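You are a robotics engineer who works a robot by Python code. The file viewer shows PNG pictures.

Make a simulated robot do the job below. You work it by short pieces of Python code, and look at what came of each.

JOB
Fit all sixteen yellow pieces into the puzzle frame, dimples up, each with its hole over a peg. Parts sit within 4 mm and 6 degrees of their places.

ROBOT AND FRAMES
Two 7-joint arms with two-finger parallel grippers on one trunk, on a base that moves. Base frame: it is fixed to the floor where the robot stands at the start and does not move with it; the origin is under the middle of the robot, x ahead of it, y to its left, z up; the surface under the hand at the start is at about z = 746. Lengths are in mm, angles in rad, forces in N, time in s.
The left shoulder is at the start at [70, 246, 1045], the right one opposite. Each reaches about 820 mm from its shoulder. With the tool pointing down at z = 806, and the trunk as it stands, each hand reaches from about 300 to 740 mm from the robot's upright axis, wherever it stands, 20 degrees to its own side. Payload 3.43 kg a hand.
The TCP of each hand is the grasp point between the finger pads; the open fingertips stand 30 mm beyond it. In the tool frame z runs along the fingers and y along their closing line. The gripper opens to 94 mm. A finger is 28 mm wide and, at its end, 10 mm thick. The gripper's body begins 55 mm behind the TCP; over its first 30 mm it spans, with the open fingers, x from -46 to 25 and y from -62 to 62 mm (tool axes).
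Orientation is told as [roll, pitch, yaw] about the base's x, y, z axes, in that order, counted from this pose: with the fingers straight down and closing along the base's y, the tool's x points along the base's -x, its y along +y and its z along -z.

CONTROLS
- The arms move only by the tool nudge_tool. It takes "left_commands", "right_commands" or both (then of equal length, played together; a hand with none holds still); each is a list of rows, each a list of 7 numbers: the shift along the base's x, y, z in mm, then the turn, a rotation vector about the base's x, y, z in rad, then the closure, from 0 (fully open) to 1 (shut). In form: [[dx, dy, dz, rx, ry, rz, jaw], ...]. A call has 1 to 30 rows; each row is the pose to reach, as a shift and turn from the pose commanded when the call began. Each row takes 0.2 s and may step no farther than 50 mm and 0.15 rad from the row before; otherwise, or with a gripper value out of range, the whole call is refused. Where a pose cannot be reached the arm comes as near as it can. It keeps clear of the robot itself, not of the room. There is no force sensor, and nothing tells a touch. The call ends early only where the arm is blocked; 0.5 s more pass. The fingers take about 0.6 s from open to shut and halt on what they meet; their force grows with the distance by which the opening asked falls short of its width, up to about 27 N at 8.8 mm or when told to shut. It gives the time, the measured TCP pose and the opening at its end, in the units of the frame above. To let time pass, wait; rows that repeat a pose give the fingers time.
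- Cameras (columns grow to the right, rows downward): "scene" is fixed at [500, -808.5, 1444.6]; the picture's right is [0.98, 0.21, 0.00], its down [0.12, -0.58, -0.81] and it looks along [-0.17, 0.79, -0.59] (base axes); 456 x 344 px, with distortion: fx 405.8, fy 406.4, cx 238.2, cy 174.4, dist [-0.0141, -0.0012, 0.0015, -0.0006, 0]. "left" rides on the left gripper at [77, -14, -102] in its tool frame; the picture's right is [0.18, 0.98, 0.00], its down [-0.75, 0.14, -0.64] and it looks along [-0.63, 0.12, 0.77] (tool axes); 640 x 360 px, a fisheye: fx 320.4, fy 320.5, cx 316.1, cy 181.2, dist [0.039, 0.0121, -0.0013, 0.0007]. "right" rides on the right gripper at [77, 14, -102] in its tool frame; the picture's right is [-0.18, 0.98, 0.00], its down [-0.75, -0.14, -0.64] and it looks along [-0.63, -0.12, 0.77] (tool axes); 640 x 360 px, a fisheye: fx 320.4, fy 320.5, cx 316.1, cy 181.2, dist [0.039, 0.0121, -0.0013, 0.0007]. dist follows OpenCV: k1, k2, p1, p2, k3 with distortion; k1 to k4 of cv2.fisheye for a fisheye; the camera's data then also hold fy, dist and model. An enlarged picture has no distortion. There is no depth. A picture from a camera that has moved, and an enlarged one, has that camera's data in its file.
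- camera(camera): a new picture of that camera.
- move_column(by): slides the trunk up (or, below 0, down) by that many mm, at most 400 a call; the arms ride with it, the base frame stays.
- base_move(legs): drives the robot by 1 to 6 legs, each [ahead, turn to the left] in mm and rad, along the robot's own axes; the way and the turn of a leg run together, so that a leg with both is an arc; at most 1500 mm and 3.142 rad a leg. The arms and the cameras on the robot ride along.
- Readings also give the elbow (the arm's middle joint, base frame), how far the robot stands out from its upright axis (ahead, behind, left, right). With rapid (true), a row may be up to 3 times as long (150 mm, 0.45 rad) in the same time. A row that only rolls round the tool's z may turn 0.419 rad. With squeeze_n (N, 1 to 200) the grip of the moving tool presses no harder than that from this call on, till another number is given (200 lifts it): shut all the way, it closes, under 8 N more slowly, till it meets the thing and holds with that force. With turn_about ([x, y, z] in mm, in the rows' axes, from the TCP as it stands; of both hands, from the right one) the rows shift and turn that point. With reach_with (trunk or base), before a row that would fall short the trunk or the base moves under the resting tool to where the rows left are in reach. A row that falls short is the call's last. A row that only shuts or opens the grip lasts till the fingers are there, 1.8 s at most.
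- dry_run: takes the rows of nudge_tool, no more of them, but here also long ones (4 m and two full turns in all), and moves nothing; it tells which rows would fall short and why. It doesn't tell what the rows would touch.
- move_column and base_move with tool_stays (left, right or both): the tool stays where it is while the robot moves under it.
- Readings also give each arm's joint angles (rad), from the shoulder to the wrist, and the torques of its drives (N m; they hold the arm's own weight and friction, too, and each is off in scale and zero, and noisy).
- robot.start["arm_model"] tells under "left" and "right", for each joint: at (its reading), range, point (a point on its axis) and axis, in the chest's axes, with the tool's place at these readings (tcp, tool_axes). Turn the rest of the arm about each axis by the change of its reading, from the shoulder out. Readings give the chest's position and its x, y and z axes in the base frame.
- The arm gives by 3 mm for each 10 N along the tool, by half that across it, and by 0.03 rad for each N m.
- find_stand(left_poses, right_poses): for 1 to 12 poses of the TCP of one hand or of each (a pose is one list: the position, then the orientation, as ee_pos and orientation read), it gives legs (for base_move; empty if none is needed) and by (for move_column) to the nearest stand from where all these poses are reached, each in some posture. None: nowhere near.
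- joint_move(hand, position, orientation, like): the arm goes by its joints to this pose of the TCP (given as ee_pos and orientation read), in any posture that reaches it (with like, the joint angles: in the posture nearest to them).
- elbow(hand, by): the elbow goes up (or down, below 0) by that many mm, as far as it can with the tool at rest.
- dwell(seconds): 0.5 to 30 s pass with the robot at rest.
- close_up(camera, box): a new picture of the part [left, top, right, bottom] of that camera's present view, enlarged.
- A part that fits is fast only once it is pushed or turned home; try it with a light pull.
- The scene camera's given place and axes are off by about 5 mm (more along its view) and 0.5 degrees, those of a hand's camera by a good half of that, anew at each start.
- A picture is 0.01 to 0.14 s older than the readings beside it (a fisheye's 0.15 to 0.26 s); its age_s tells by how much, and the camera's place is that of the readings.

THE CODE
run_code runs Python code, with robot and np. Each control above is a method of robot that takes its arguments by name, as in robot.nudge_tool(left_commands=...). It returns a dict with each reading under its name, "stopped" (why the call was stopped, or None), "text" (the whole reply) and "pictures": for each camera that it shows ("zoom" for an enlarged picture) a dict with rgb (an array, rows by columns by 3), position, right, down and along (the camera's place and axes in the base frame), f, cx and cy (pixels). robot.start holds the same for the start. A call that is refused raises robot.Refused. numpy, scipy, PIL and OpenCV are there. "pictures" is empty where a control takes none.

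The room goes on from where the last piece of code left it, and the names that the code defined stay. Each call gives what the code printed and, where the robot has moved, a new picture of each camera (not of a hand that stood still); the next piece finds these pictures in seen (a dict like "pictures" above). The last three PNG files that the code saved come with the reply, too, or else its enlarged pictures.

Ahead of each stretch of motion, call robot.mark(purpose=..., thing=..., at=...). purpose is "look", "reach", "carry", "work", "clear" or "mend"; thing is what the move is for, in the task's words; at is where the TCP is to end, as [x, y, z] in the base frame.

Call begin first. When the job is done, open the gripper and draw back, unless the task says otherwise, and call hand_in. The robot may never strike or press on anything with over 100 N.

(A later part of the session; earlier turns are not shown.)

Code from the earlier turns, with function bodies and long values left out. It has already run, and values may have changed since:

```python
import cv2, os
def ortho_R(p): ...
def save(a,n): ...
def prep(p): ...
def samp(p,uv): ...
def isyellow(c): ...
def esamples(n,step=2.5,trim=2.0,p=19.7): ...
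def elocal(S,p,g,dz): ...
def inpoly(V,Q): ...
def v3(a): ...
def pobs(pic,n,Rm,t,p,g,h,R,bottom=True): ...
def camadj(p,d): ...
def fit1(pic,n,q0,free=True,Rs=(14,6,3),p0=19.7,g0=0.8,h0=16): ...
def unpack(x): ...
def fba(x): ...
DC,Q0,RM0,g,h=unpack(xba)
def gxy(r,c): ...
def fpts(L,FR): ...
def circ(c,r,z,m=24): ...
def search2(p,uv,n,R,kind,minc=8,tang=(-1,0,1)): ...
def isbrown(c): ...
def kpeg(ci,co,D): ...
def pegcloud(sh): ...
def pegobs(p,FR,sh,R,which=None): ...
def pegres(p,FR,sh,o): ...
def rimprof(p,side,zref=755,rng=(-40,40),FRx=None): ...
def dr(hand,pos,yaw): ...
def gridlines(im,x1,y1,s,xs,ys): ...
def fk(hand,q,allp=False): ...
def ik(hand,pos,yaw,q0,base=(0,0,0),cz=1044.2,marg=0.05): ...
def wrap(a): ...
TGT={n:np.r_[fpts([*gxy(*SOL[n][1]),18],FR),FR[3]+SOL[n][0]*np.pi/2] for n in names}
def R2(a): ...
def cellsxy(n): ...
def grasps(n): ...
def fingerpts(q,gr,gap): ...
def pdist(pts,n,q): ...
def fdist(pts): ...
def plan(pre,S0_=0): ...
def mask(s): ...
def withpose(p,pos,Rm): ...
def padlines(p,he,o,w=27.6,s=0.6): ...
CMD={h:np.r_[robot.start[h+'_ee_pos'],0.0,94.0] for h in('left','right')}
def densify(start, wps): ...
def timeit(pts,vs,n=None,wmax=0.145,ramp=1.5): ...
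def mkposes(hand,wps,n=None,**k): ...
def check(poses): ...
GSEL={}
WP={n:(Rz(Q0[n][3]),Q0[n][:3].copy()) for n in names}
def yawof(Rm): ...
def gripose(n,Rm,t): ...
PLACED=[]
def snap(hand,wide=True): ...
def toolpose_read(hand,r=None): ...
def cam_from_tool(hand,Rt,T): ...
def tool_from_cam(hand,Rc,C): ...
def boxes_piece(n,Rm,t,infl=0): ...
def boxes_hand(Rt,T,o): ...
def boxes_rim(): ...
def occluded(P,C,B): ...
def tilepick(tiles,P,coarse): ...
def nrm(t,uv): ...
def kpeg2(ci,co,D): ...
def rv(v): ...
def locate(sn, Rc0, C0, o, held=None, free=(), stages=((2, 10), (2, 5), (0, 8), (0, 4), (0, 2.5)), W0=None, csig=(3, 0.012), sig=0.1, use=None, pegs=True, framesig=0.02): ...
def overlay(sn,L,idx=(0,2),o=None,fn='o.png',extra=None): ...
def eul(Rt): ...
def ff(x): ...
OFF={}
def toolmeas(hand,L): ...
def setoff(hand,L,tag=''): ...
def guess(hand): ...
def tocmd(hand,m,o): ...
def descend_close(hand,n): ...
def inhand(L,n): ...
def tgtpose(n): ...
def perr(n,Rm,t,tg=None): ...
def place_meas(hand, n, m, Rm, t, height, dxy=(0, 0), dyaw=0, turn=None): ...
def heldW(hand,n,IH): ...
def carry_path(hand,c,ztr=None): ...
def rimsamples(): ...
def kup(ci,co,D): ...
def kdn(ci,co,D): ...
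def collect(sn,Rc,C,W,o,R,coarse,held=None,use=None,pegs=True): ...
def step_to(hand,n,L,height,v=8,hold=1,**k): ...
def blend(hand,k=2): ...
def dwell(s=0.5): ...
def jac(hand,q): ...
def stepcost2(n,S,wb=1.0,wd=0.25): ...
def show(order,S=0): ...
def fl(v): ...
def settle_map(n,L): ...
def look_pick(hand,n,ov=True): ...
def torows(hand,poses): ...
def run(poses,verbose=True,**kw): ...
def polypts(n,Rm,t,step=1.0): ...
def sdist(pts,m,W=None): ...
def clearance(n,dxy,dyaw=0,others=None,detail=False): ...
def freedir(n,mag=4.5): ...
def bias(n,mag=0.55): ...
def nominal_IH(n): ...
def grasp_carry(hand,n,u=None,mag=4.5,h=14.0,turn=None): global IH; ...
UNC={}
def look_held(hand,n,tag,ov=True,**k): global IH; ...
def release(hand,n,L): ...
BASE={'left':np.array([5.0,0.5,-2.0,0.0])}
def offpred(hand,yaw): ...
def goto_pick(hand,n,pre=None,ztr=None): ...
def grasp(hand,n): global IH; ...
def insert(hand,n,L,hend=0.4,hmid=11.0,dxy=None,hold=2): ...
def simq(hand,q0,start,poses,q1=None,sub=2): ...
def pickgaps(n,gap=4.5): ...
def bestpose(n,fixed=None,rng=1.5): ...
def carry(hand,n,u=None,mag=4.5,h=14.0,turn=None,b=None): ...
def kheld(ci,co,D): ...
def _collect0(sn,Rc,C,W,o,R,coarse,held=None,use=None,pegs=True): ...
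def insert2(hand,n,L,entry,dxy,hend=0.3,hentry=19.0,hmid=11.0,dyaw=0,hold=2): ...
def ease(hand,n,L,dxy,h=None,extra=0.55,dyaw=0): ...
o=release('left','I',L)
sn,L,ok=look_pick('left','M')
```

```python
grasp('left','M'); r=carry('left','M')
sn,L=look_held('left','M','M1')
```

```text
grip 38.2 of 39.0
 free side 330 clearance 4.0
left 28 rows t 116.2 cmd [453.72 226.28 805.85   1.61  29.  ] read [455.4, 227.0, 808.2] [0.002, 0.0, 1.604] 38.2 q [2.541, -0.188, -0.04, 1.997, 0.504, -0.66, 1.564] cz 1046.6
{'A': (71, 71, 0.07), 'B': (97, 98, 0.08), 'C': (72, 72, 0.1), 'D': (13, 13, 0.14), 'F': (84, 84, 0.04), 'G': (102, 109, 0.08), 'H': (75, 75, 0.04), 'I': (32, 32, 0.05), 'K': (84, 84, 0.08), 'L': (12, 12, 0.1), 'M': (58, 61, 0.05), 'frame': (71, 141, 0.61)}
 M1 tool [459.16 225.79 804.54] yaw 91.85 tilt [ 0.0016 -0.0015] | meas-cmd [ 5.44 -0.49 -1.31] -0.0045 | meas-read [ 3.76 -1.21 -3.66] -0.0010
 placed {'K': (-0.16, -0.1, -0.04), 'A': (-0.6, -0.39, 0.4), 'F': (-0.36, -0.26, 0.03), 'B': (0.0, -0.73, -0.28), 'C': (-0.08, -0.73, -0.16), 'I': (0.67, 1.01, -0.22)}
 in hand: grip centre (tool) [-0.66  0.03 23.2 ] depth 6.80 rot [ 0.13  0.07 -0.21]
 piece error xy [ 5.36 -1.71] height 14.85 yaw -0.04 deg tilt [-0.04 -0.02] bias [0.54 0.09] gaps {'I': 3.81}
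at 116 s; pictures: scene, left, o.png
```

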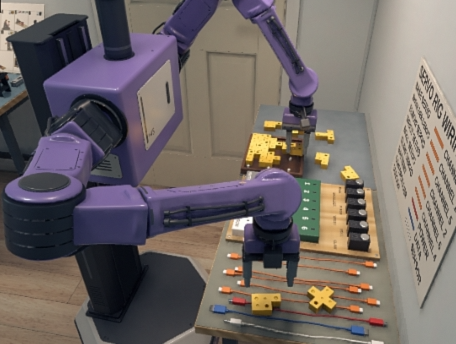

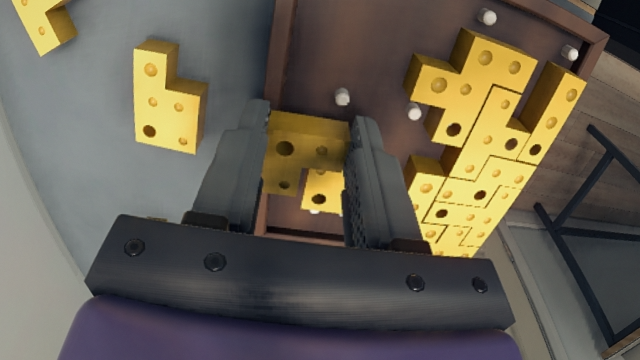

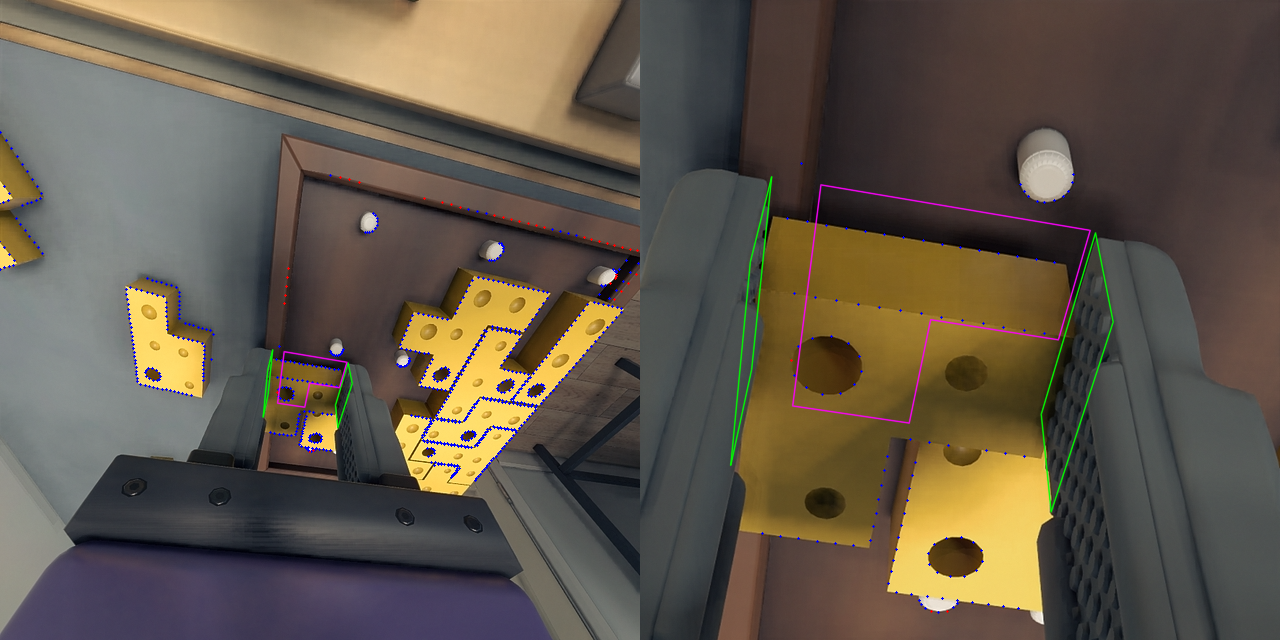

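```python
r=insert('left','M',L,dxy=(0.6,0.2))
sn,L=look_held('left','M','M2')
```

```text
insert [[-0.8, 0.3, -0.6], [-2.6, 1.1, -2.1], [-4.6, 1.8, -3.9], [-4.8, 1.9, -8.3], [-4.8, 1.9, -12.7], [-4.8, 1.9, -14.4]]
left 8 rows t 117.9 cmd [448.96 228.19 791.4    1.61  29.  ] read [450.3, 227.7, 791.1] [0.001, 0.0, 1.604] 38.2 q [2.508, -0.18, -0.04, 2.011, 0.497, -0.604, 1.534] cz 1046.6
{'A': (51, 57, 0.06), 'B': (98, 98, 0.1), 'C': (72, 72, 0.11), 'D': (7, 7, 0.51), 'F': (84, 84, 0.04), 'G': (122, 122, 0.09), 'H': (54, 54, 0.07), 'I': (19, 19, 0.05), 'K': (82, 82, 0.08), 'L': (9, 9, 0.11), 'M': (58, 61, 0.04), 'frame': (61, 126, 0.43)}
 M2 tool [454.1  228.41 789.83] yaw 91.83 tilt [ 0.0014 -0.0009] | meas-cmd [ 5.13  0.22 -1.58] -0.0056 | meas-read [ 3.8   0.71 -1.27] -0.0013
 placed {'K': (-0.19, -0.06, -0.06), 'A': (-0.61, -0.35, 0.37), 'F': (-0.4, -0.23, 0.02), 'B': (-0.04, -0.71, -0.29), 'C': (-0.11, -0.7, -0.13), 'I': (0.67, 1.02, -0.22)}
 in hand: grip centre (tool) [-0.71  0.03 23.26] depth 6.74 rot [-0.04  0.02 -0.32]
 piece error xy [0.24 0.94] height 0.07 yaw 0.04 deg tilt [ 0.12 -0.03] bias [0.54 0.09] gaps {'I': 0.55}
at 118 s; pictures: scene, left, o.png
```

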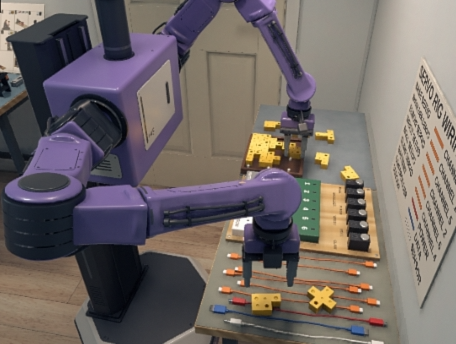

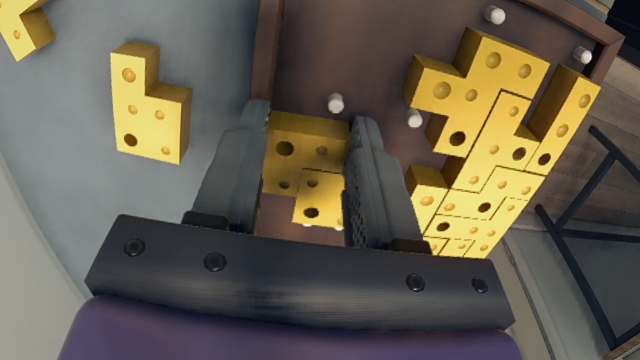

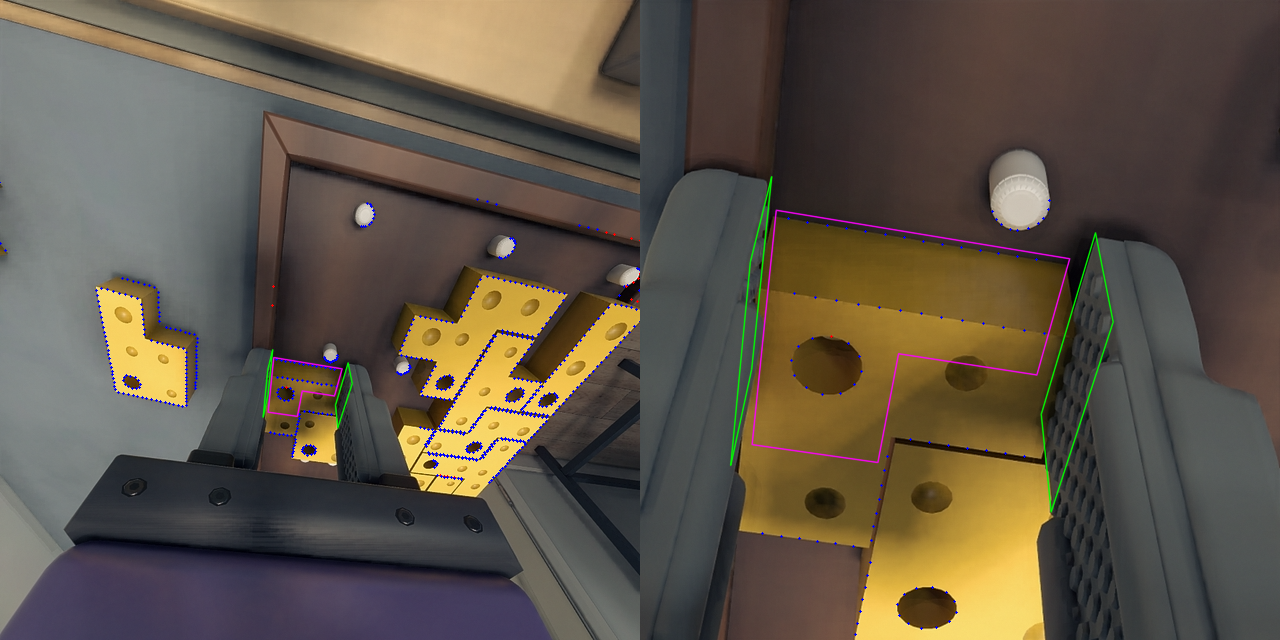

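```python
GSEL['J']=dict(k=3,c=np.array([0,-9.]),w=59.,drop=True,y1=wrap(Q0['J'][3]-np.pi/2),y2=wrap(TGT['J'][3]-np.pi/2))
print(pickgaps('J'),np.degrees([GSEL['J']['y1'],GSEL['J']['y2']]),fdist(fingerpts(Q0['J'],GSEL['J'],4.5)))
DEPTH=5.2; BASE['left']=np.array([4.7,0.5,-1.7,0.0])
o=release('left','M',L)
r=goto_pick('left','J',o)
sn,L,ok=look_pick('left','J')
```

```text
{'E': 3.7} [-81.25826332 -87.89420923] 37.62169034602505
left 27 rows t 124.0 cmd [455.75 390.47 800.36  -1.42  68.  ] read [456.7, 390.9, 801.9] [-0.003, -0.003, -1.416] 68.1 q [2.585, 0.794, 0.033, 1.883, -0.724, -0.983, -0.829] cz 1046.1
{'D': (31, 31, 0.12), 'E': (42, 42, 0.09), 'J': (113, 123, 0.12), 'N': (120, 121, 0.1), 'frame': (9, 26, 1.32)}
 Jpick tool [460.56 391.7  799.67] yaw -81.31 tilt [-0.  0.] | meas-cmd [ 4.81  1.23 -0.69] -0.0009 | meas-read [ 3.86  0.8  -2.23] -0.0032
 piece moved [-0.03  0.01 -0.  ] -0.04
at 124 s; pictures: scene, left, o.png
```

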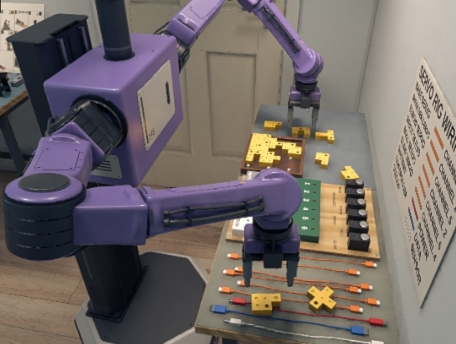

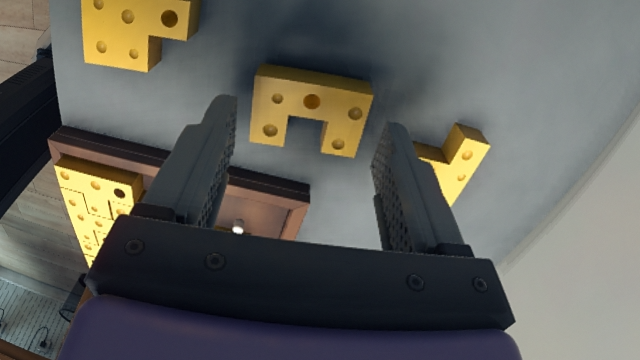

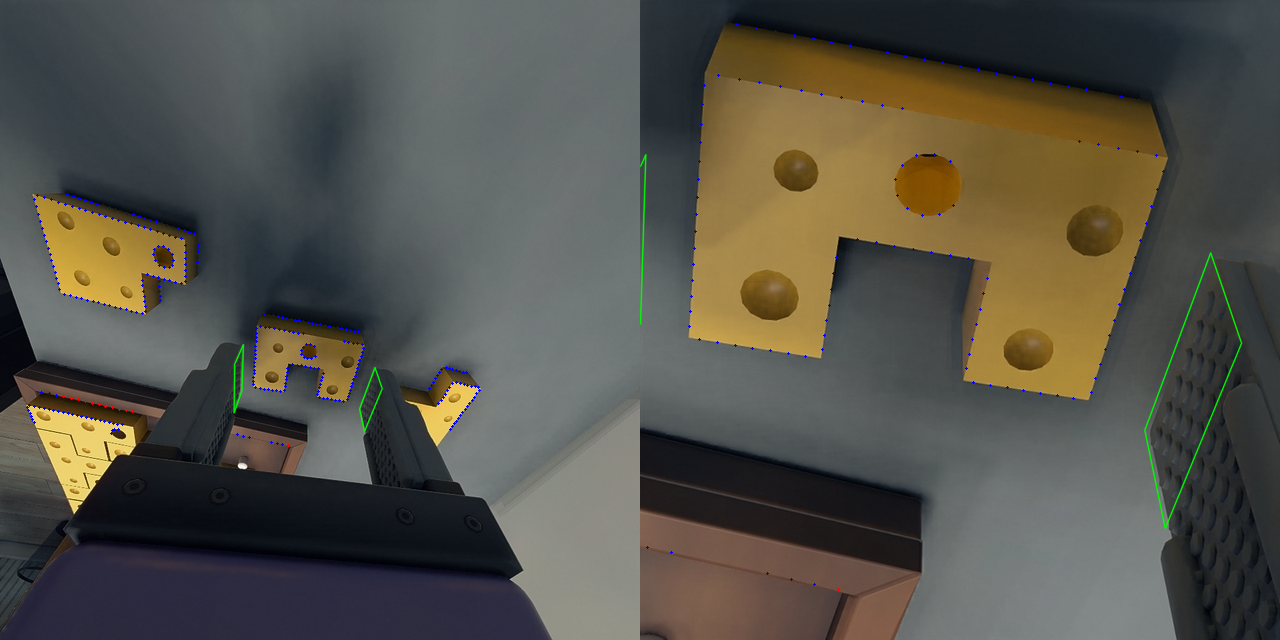

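```python
DEPTH=5.8; OFF['left'][2]=-2.4
grasp('left','J'); r=carry('left','J',b=(0.5,-0.4))
sn,L=look_held('left','J','J1')
```

```text
grip 58.5 of 59.0
 free side 315 clearance 4.2
left 12 rows t 128.2 cmd [443.7  200.18 806.4   -1.53  49.  ] read [445.6, 201.5, 808.5] [0.004, 0.001, -1.534] 58.5 q [2.459, 0.4, 0.354, 2.04, -0.665, -0.824, -0.531] cz 1046.3
{'A': (79, 79, 0.05), 'B': (57, 57, 0.1), 'C': (72, 72, 0.04), 'D': (24, 24, 0.11), 'F': (84, 84, 0.1), 'G': (106, 106, 0.05), 'H': (122, 122, 0.05), 'I': (72, 72, 0.08), 'J': (98, 98, 0.05), 'K': (84, 84, 0.07), 'L': (98, 98, 0.11), 'M': (70, 70, 0.13), 'frame': (144, 201, 0.29)}
 J1 tool [447.99 202.01 805.34] yaw -87.95 tilt [ 0.006  -0.0017] | meas-cmd [ 4.29  1.83 -1.06] -0.0010 | meas-read [ 2.39  0.51 -3.16] -0.0010
 placed {'K': (-0.13, -0.04, -0.14), 'A': (-0.54, -0.36, 0.35), 'F': (-0.32, -0.25, 0.01), 'L': (0.14, 0.05, -0.07), 'B': (0.05, -0.76, -0.37), 'C': (-0.12, -0.68, -0.27), 'D': (-0.74, -0.54, 0.32), 'I': (0.8, 0.87, -0.26), 'M': (0.39, 0.79, -0.02)}
 in hand: grip centre (tool) [-0.1  -0.09 24.18] depth 5.82 rot [-0.2   0.23  0.06]
 piece error xy [ 3.65 -2.93] height 14.66 yaw -0.12 deg tilt [-0.54 -0.16] bias [ 0.46 -0.3 ] gaps {'B': 4.44, 'M': 4.82}
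at 128 s; pictures: scene, left, o.png
```

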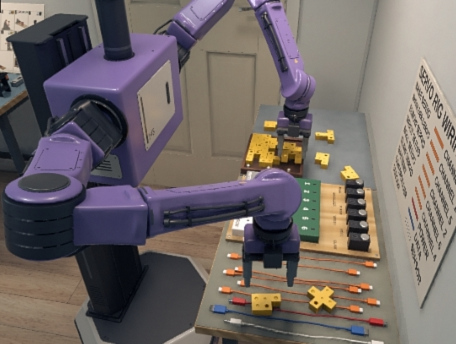

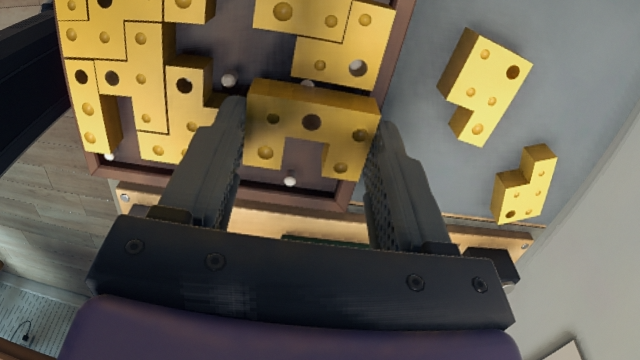

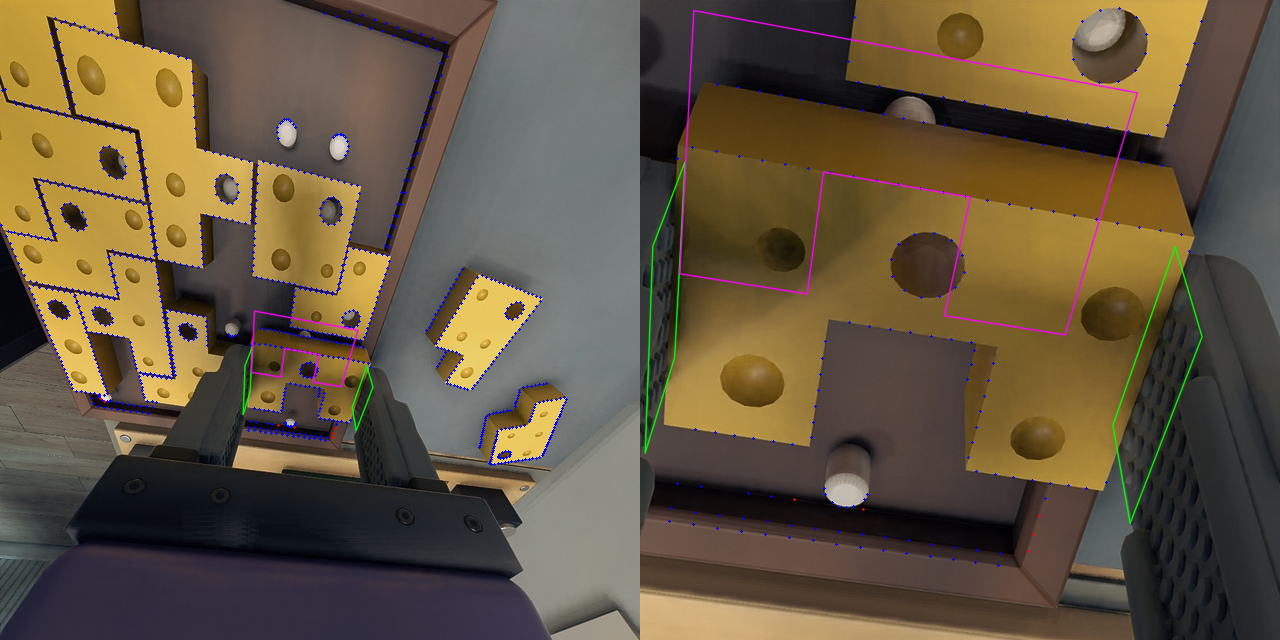

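```python
r=insert('left','J',L,dxy=(0.4,-0.5),hend=7.0)
sn,L=look_held('left','J','J2')
```

```text
insert [[-0.7, 0.5, -0.8], [-2.3, 1.7, -2.5], [-3.2, 2.4, -5.6], [-3.2, 2.4, -7.7]]
left 6 rows t 129.5 cmd [440.45 202.61 798.74  -1.53  49.  ] read [441.3, 203.2, 799.7] [0.001, 0.0, -1.535] 58.5 q [2.447, 0.398, 0.342, 2.046, -0.684, -0.801, -0.532] cz 1046.4
{'A': (81, 81, 0.07), 'B': (46, 46, 0.13), 'C': (72, 72, 0.04), 'D': (24, 24, 0.14), 'F': (81, 81, 0.1), 'G': (106, 106, 0.08), 'H': (122, 122, 0.07), 'I': (72, 72, 0.05), 'J': (73, 81, 0.09), 'K': (84, 84, 0.07), 'L': (98, 98, 0.09), 'M': (70, 70, 0.14), 'frame': (153, 205, 0.25)}
 J2 tool [444.97 204.38 797.29] yaw -87.96 tilt [ 0.0052 -0.0017] | meas-cmd [ 4.52  1.77 -1.45] -0.0033 | meas-read [ 3.67  1.18 -2.41] -0.0003
 placed {'K': (-0.08, -0.04, -0.14), 'A': (-0.49, -0.37, 0.36), 'F': (-0.27, -0.26, -0.0), 'L': (0.18, 0.04, -0.06), 'B': (0.11, -0.77, -0.45), 'C': (-0.07, -0.68, -0.29), 'D': (-0.71, -0.56, 0.37), 'I': (0.84, 0.88, -0.24), 'M': (0.43, 0.8, -0.03)}
 in hand: grip centre (tool) [-0.07 -0.09 24.12] depth 5.88 rot [-0.22  0.27  0.05]
 piece error xy [ 0.59 -0.51] height 6.67 yaw -0.12 deg tilt [-0.51 -0.19] bias [ 0.46 -0.3 ] gaps {'B': 1.39, 'M': 2.31}
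at 130 s; pictures: scene, left, o.png
```

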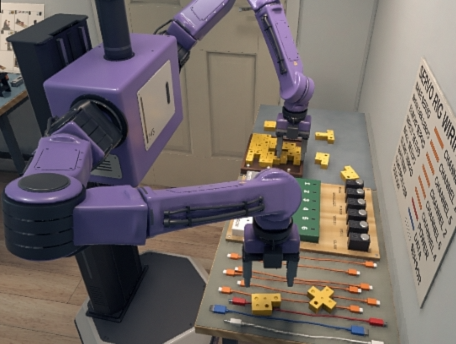

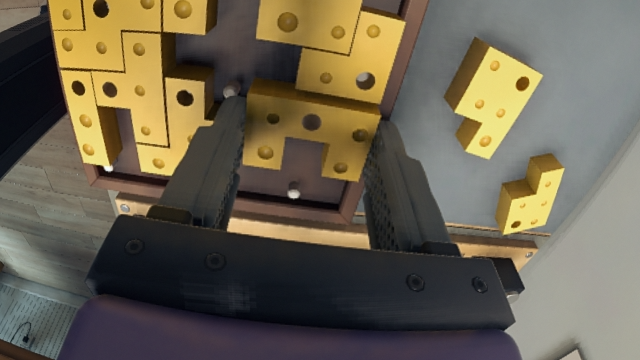

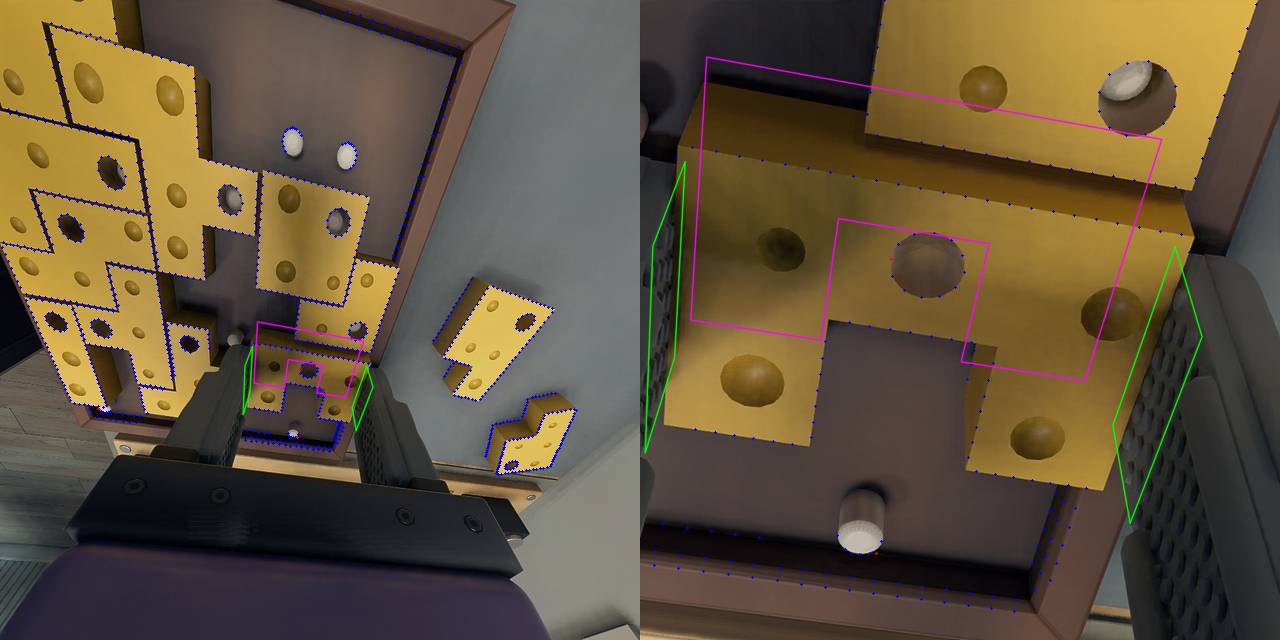

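```python
def drop_check(hand,n,L,ov=True):
    o=release(hand,n,L); run({hand:np.array([o,o])},verbose=False)
    return check_seat(hand,n,ov)
def check_seat(hand,n,ov=True,z0=0):
    fr={m:np.array([UNC.get(m,.15)]*2+[.04,4e-4,4e-4,UNC.get(m,.15)/30]) for m in PLACED}; fr[n]=np.array([1,1,2,.03,.03,.03])
    W0=dict(WP); W0[n]=(WP[n][0],WP[n][1]+[0,0,z0])
    sn=snap(hand); L=locate(sn,*guess(hand),CMD[hand][4],free=fr,W0=W0); print(L['st']); setoff(hand,L,n+'rel')
    e=perr(n,*L['W'][n]); print(' released: xy',np.round(e[:2],2),'height %.2f yaw %.2f'%(e[2],np.degrees(e[3])),'tilt',np.round(np.degrees(L['W'][n][0][:2,2]),2))
    ok=abs(e[2])<0.5 and L['st'][n][0]>0.55*L['st'][n][1]
    if ok: settle_map(n,L); UNC[n]=0.2
    if ov: overlay(sn,L,o=CMD[hand][4])
    return sn,L,ok
sn,L,ok=drop_check('left','J',L); print(ok)
```

```text
{'A': (81, 81, 0.06), 'B': (39, 43, 0.19), 'C': (72, 72, 0.04), 'D': (24, 24, 0.14), 'F': (76, 76, 0.11), 'G': (106, 106, 0.08), 'H': (122, 122, 0.08), 'I': (72, 72, 0.05), 'J': (100, 100, 0.05), 'K': (84, 84, 0.08), 'L': (98, 98, 0.09), 'M': (70, 70, 0.14), 'frame': (159, 208, 0.25)}
 Jrel tool [444.6  204.13 797.07] yaw -87.98 tilt [-0.0013 -0.0032] | meas-cmd [ 4.16  1.52 -1.67] -0.0037 | meas-read [ 3.8   1.23 -2.43] 0.0014
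 released: xy [ 0.78 -0.54] height 0.19 yaw -0.03 tilt [-0.01  0.01]
True
at 130 s; pictures: scene, left, o.png
```

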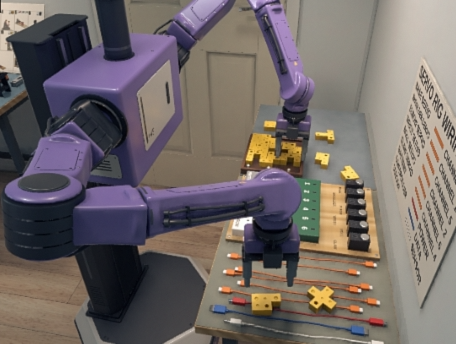

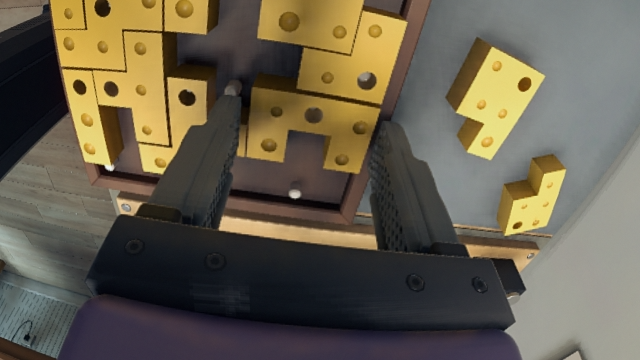

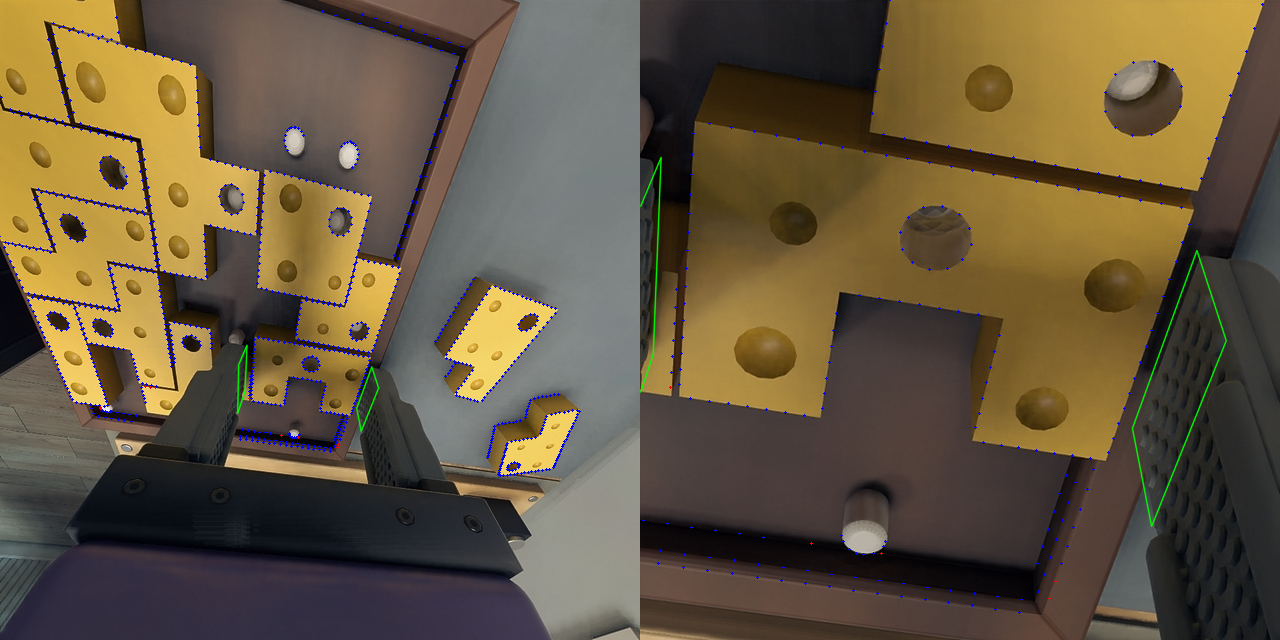

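```python
DEPTH=6.3
r=goto_pick('left','N')
sn,L,ok=look_pick('left','N'); print(GSEL['N'],pickgaps('N'))
```

```text
left 12 rows t 132.9 cmd [356.73 425.57 799.26  -1.5   68.  ] read [357.5, 427.0, 799.4] [0.0, 0.0, -1.499] 68.1 q [2.876, 0.628, -0.428, 2.176, -0.66, -0.679, -1.215] cz 1046.0
{'E': (107, 108, 0.07), 'N': (91, 109, 0.05)}
 Npick tool [361.29 427.46 796.58] yaw -85.94 tilt [-0.0008 -0.0006] | meas-cmd [ 4.56  1.88 -2.68] -0.0009 | meas-read [ 3.79  0.46 -2.82] -0.0009
 piece moved [-0.14 -0.07 -0.  ] 0.03
{'k': 3, 'c': array([-20.,   6.]), 'w': 59.0, 'ov': 17.5, 'off': 14.000000000000004, 'u': -6.0, 'offy': 4.0, 'pick': 0, 'place': 80, 'y1': -1.4990045290688236, 'y2': 1.6075493090597934, 'cost': 0.4443276919064309, 'drop': False} {}
at 133 s; pictures: scene, left, o.png
```

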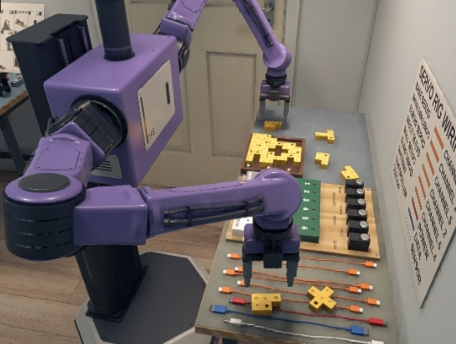

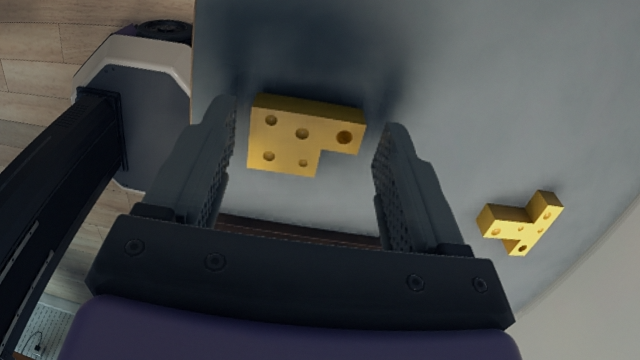

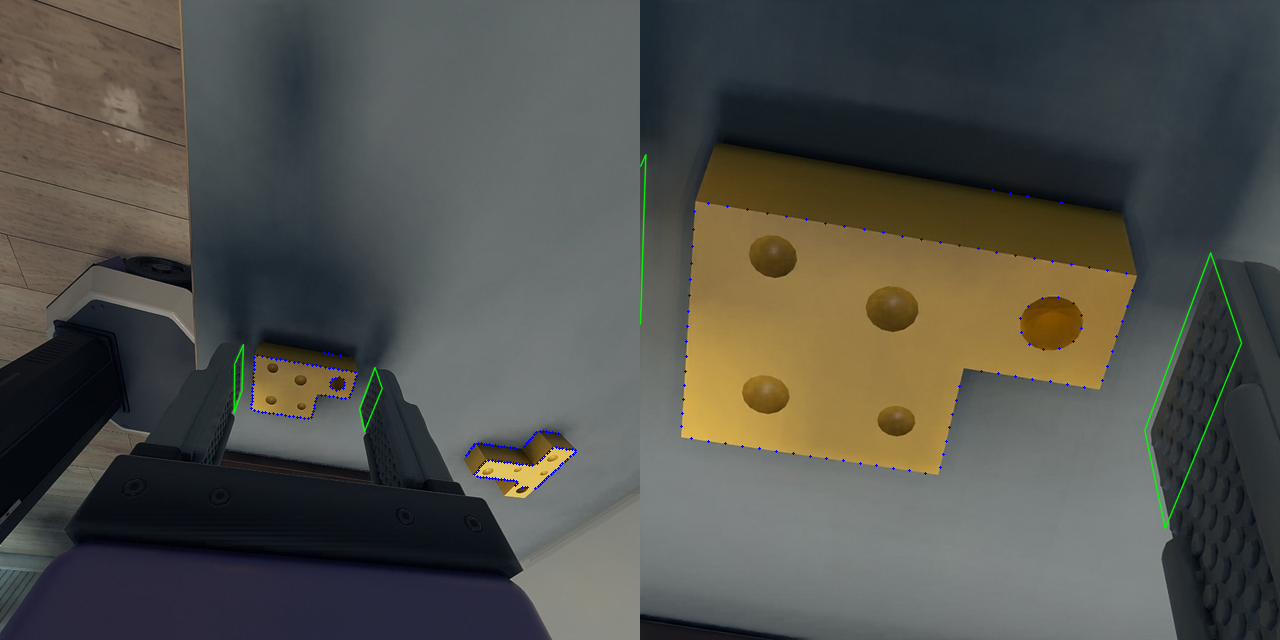

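```python
OFF['left'][2]=-2.7
grasp('left','N'); r=carry('left','N',b=(0.2,-0.6))
sn,L=look_held('left','N','N1')
```

```text
grip 58.2 of 59.0
 free side 300 clearance 3.3
left 28 rows t 140.2 cmd [404.56 142.2  805.9    1.61  49.  ] read [406.7, 142.8, 806.3] [0.0, 0.0, 1.605] 58.2 q [2.649, -0.227, 0.23, 2.135, 0.33, -0.559, 1.892] cz 1046.6
{'B': (40, 40, 0.29), 'C': (4, 4, 0.35), 'F': (13, 13, 0.08), 'G': (50, 50, 0.05), 'H': (54, 54, 0.06), 'J': (17, 17, 0.14), 'N': (76, 86, 0.05), 'frame': (31, 57, 0.76)}
 N1 tool [409.77 142.06 804.22] yaw 92.06 tilt [ 0.0017 -0.0002] | meas-cmd [ 5.21 -0.14 -1.68] -0.0009 | meas-read [ 3.07 -0.74 -2.08] 0.0017
 placed {'B': (0.5, -0.64, -0.24), 'J': (0.62, -0.47, -0.01)}
 in hand: grip centre (tool) [ 0.93 -0.18 24.37] depth 5.63 rot [0.08 0.05 0.01]
 piece error xy [ 3.26 -5.29] height 13.35 yaw -0.06 deg tilt [0.01 0.04] bias [ 0.05 -0.55] gaps {'B': 3.65}
at 140 s; pictures: scene, left, o.png
```

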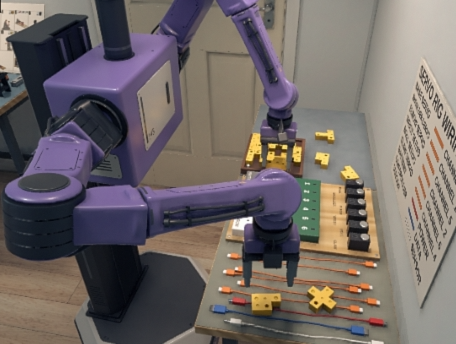

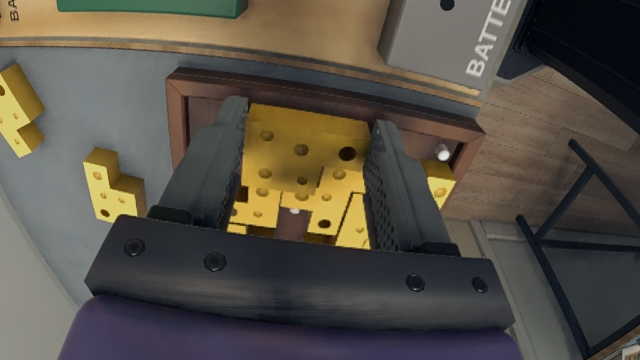

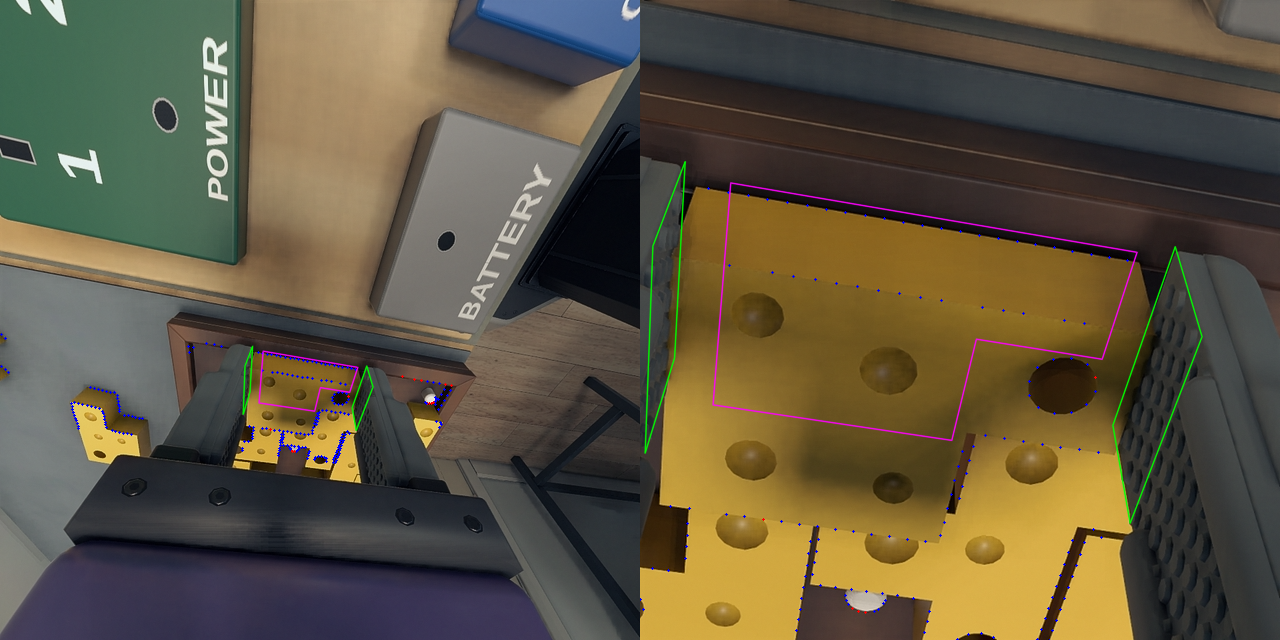

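```python
UNC['B']=0.8; UNC['F']=0.3
sn,L=look_held('left','N','N1b')
```

```text
{'B': (35, 35, 0.18), 'C': (4, 4, 0.17), 'F': (13, 13, 0.07), 'G': (50, 50, 0.05), 'H': (54, 54, 0.06), 'J': (17, 17, 0.08), 'N': (76, 86, 0.06), 'frame': (35, 57, 0.36)}
 N1b tool [409.91 142.16 804.28] yaw 92.05 tilt [ 0.0024 -0.0001] | meas-cmd [ 5.34 -0.04 -1.62] -0.0010 | meas-read [ 3.21 -0.64 -2.02] 0.0016
 placed {'B': (0.63, -0.47, -0.19), 'J': (0.71, -0.38, 0.04)}
 in hand: grip centre (tool) [ 0.94 -0.18 24.36] depth 5.64 rot [0.09 0.05 0.01]
 piece error xy [ 3.36 -5.21] height 13.40 yaw -0.07 deg tilt [0.05 0.05] bias [ 0.05 -0.55] gaps {'B': 3.62}
at 140 s; pictures: o.png
```

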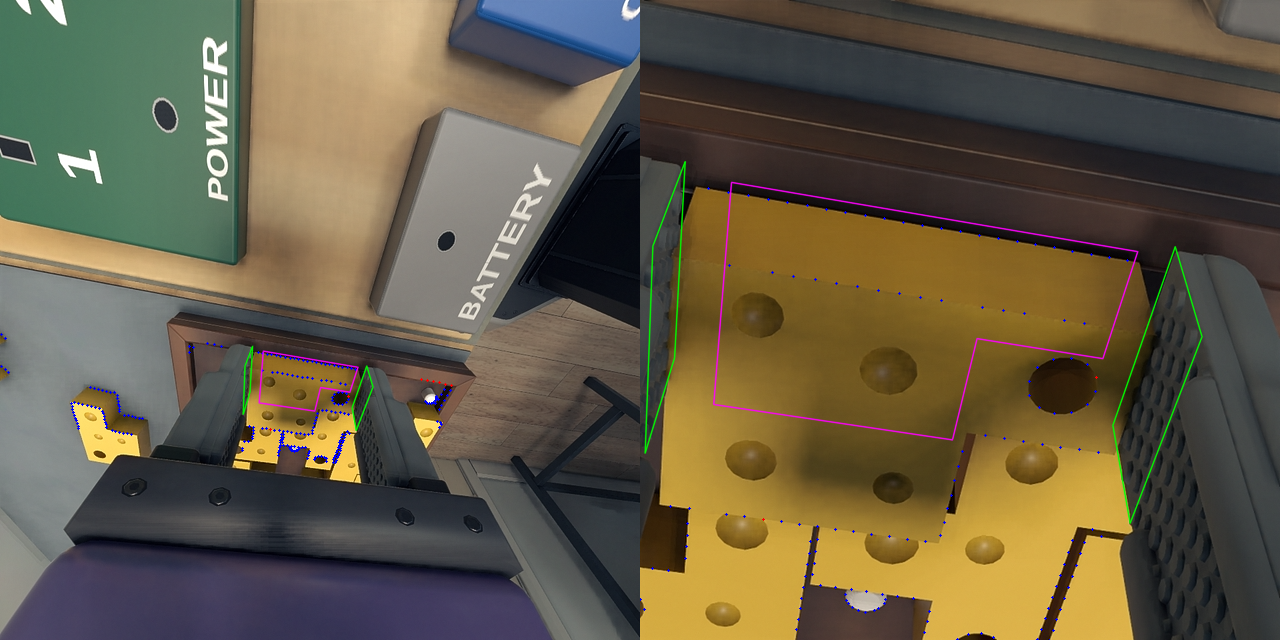

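```python
r=insert('left','N',L,dxy=(0.35,-0.55))
sn,L=look_held('left','N','N2')
```

```text
insert [[-0.5, 0.7, -0.4], [-1.7, 2.6, -1.3], [-2.9, 4.6, -2.8], [-3.0, 4.7, -7.2], [-3.0, 4.7, -11.4], [-3.0, 4.7, -13.0]]
left 8 rows t 141.9 cmd [401.57 146.86 792.9    1.61  49.  ] read [402.1, 147.9, 793.9] [0.0, -0.002, 1.605] 58.2 q [2.615, -0.225, 0.218, 2.147, 0.319, -0.51, 1.864] cz 1046.6
{'B': (24, 24, 0.14), 'C': (6, 6, 0.17), 'F': (10, 10, 0.02), 'G': (43, 43, 0.05), 'H': (35, 35, 0.05), 'J': (12, 12, 0.04), 'N': (50, 63, 0.12), 'frame': (43, 78, 0.18)}
 N2 tool [406.08 147.52 791.55] yaw 91.94 tilt [0.0022 0.0003] | meas-cmd [ 4.52  0.66 -1.34] -0.0041 | meas-read [ 3.98 -0.38 -2.35] -0.0004
 placed {'B': (0.23, -0.42, -0.3)}
 in hand: grip centre (tool) [ 0.86 -0.15 24.48] depth 5.52 rot [ 0.11 -0.06  0.05]
 piece error xy [-0.44  0.24] height 0.58 yaw -0.22 deg tilt [ 0.02 -0.04] bias [ 0.05 -0.55] gaps {'B': 0.2, 'J': 0.35}
at 142 s; pictures: scene, left, o.png
```

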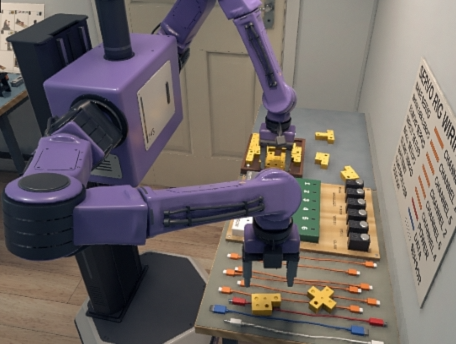

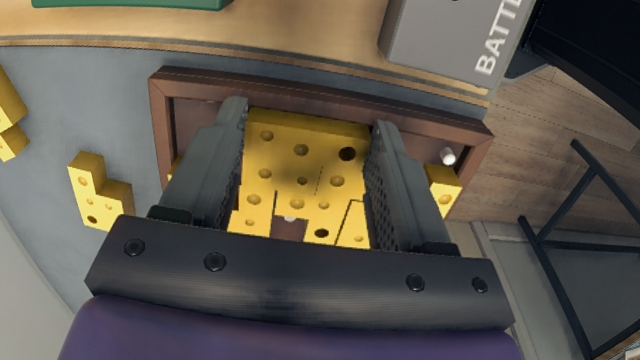

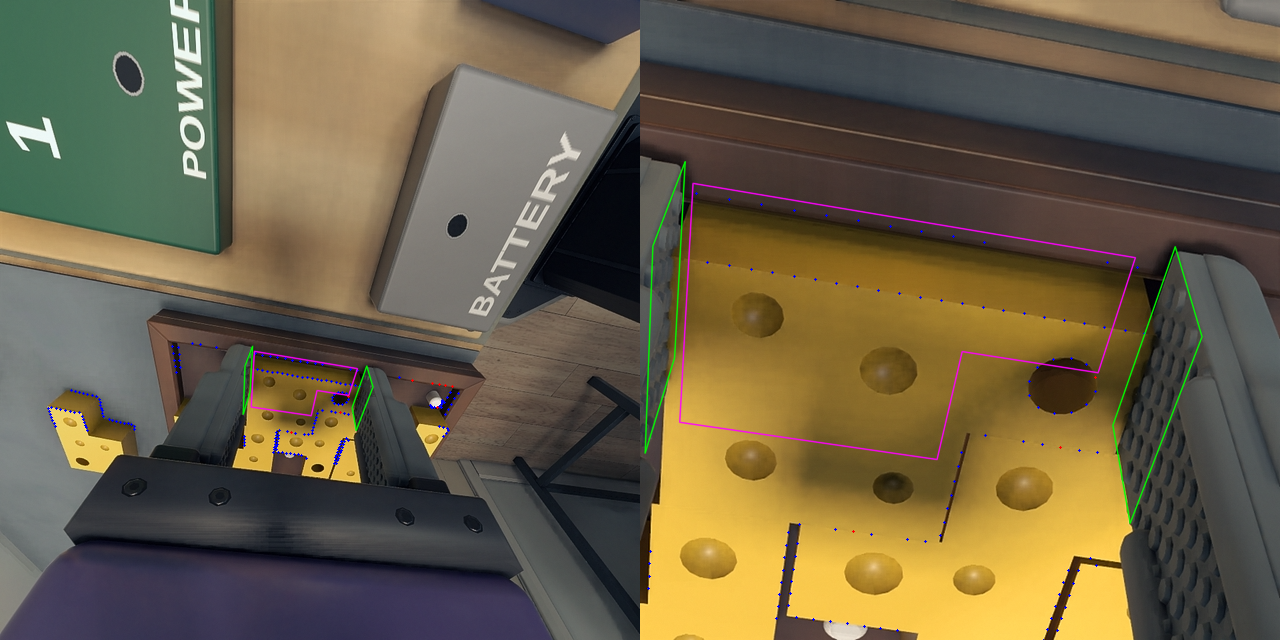

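```python
UNC['J']=0.5; UNC['B']=0.5; DEPTH=5.8
o=release('left','N',L)
r=goto_pick('left','E',o)
sn,L,ok=look_pick('left','E'); print(GSEL['E'],pickgaps('E'))
```

```text
left 12 rows t 145.1 cmd [534.91 380.89 799.76   1.67  68.  ] read [536.4, 381.9, 801.5] [-0.001, 0.004, 1.666] 67.2 q [2.32, 0.218, -0.187, 1.55, 0.22, -0.871, 1.616] cz 1046.2
{'D': (44, 44, 0.15), 'E': (122, 122, 0.09), 'G': (18, 36, 0.03), 'I': (49, 49, 0.08), 'L': (42, 42, 0.12), 'M': (19, 19, 0.04), 'frame': (50, 81, 0.52)}
 Epick tool [540.22 382.01 798.86] yaw 95.41 tilt [0.001  0.0025] | meas-cmd [ 5.31  1.12 -0.89] -0.0000 | meas-read [ 3.82  0.11 -2.64] -0.0007
 piece moved [ 0.49  0.05 -0.  ] -0.04
{'k': 1, 'c': array([-20.,  20.]), 'w': 59.0, 'ov': 19.0, 'off': 0.0, 'u': 20.0, 'offy': 7.999999999999998, 'pick': 0, 'place': 36, 'y1': 1.665287387131423, 'y2': 0.03675298226489687, 'cost': 0.20710201846981602, 'drop': True} {}
at 145 s; pictures: scene, left, o.png
```

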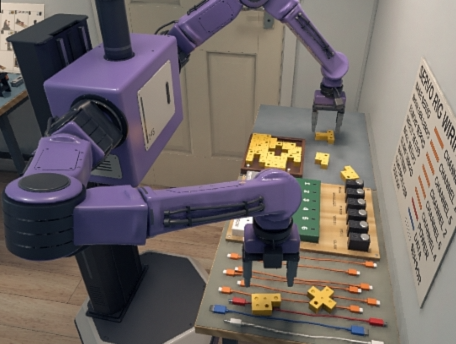

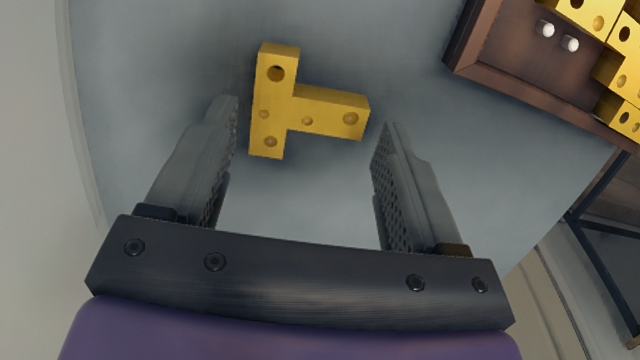

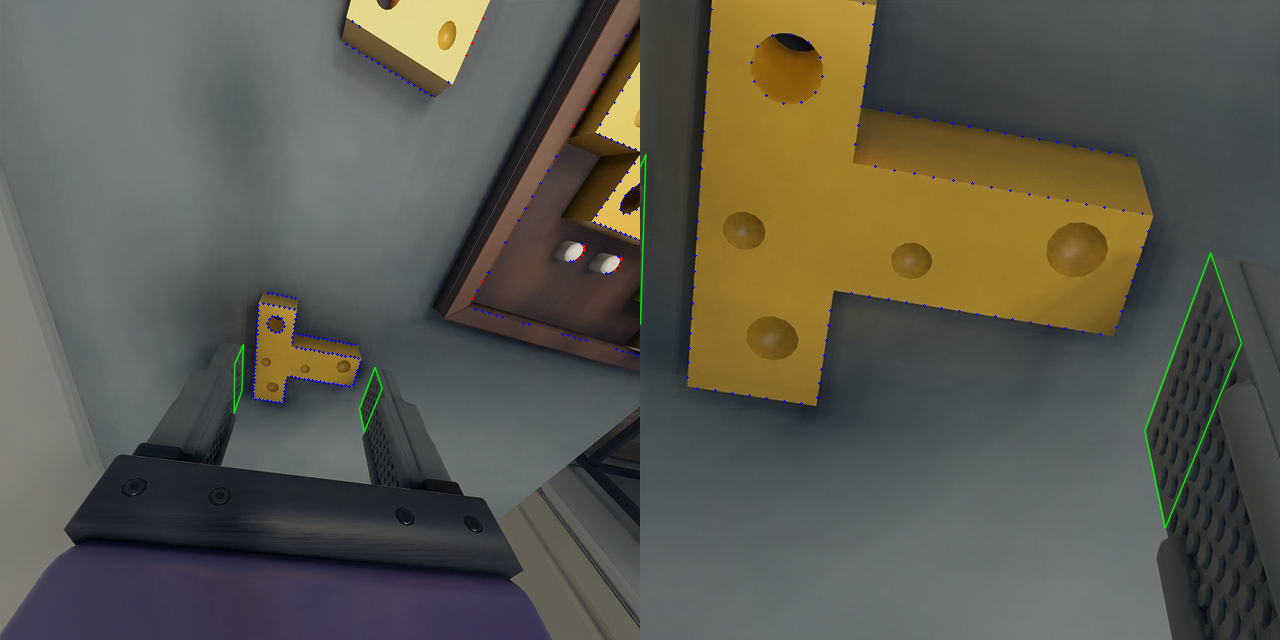

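```python
def scene_snap():
    base=robot.camera(camera='scene')['pictures']['scene']
    T=[robot.close_up(camera='scene',box=b)['pictures']['zoom'] for b in ([235,110,375,200],[238,128,314,185],[238,150,290,189],[268,130,320,169],[300,125,376,190])]
    for t in T: prep(t)
    return dict(hand='scene',base=base,tiles=T)
def scene_check(fs=1.0,zs=0.04):
    ss=scene_snap(); c=camadj(ss['tiles'][0],DC['scene'])
    fr={m:np.array([.7,.7,zs,4e-4,4e-4,.02]) for m in WP}
    Ls=locate(ss,ortho_R(c),c['position'],0,free=fr,csig=(1e-3,1e-6),framesig=fs,stages=((0,5),(0,4),(0,2.5)))
    print(Ls['st']); print('frame shift',np.round(Ls['X']['frame'],4))
    print({m:np.round(Ls['X'][m][:3],2).tolist() for m in WP if m in Ls['X']})
    return ss,Ls
ss,Ls=scene_check(); print({m:np.round(Ls['W'][m][1]-Q0[m][:3],2) for m in 'GH'})
im=[]
for i in (1,):
    t=withpose(ss['tiles'][i],Ls['C'],Ls['Rc']); im.append(cv2.resize(t['rgb'],None,fx=2,fy=2,interpolation=cv2.INTER_CUBIC))
save(im[0],'a.png')
```

```text
{'A': (78, 100, 0.38), 'B': (87, 98, 0.16), 'C': (72, 72, 0.15), 'D': (81, 84, 0.27), 'E': (119, 122, 0.17), 'F': (84, 84, 0.2), 'G': (100, 100, 0.18), 'H': (95, 116, 0.1), 'I': (72, 72, 0.15), 'J': (96, 100, 0.14), 'K': (75, 84, 0.47), 'L': (98, 98, 0.15), 'M': (70, 70, 0.17), 'N': (79, 86, 0.37), 'frame': (74, 183, 0.44)}
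frame shift [-0.1136  0.3393  0.2623 -0.0014  0.0008  0.0011]
{'A': [-0.09, 0.21, 0.0], 'B': [-0.03, 0.49, 0.0], 'C': [0.11, 0.49, 0.0], 'D': [0.11, 0.82, 0.0], 'E': [-0.58, 0.1, 0.0], 'F': [0.13, 0.47, 0.0], 'G': [-0.04, 0.03, 0.0], 'H': [0.01, 0.11, 0.0], 'I': [-0.12, 0.57, 0.0], 'J': [0.02, 0.34, 0.0], 'K': [-0.11, 0.37, 0.0], 'L': [0.04, 0.48, 0.0], 'M': [-0.09, 0.42, 0.0], 'N': [-0.07, 0.27, 0.0]}
{'G': array([-0.08,  0.06,  0.  ]), 'H': array([0.03, 0.11, 0.  ])}
at 145 s; pictures: a.png
```

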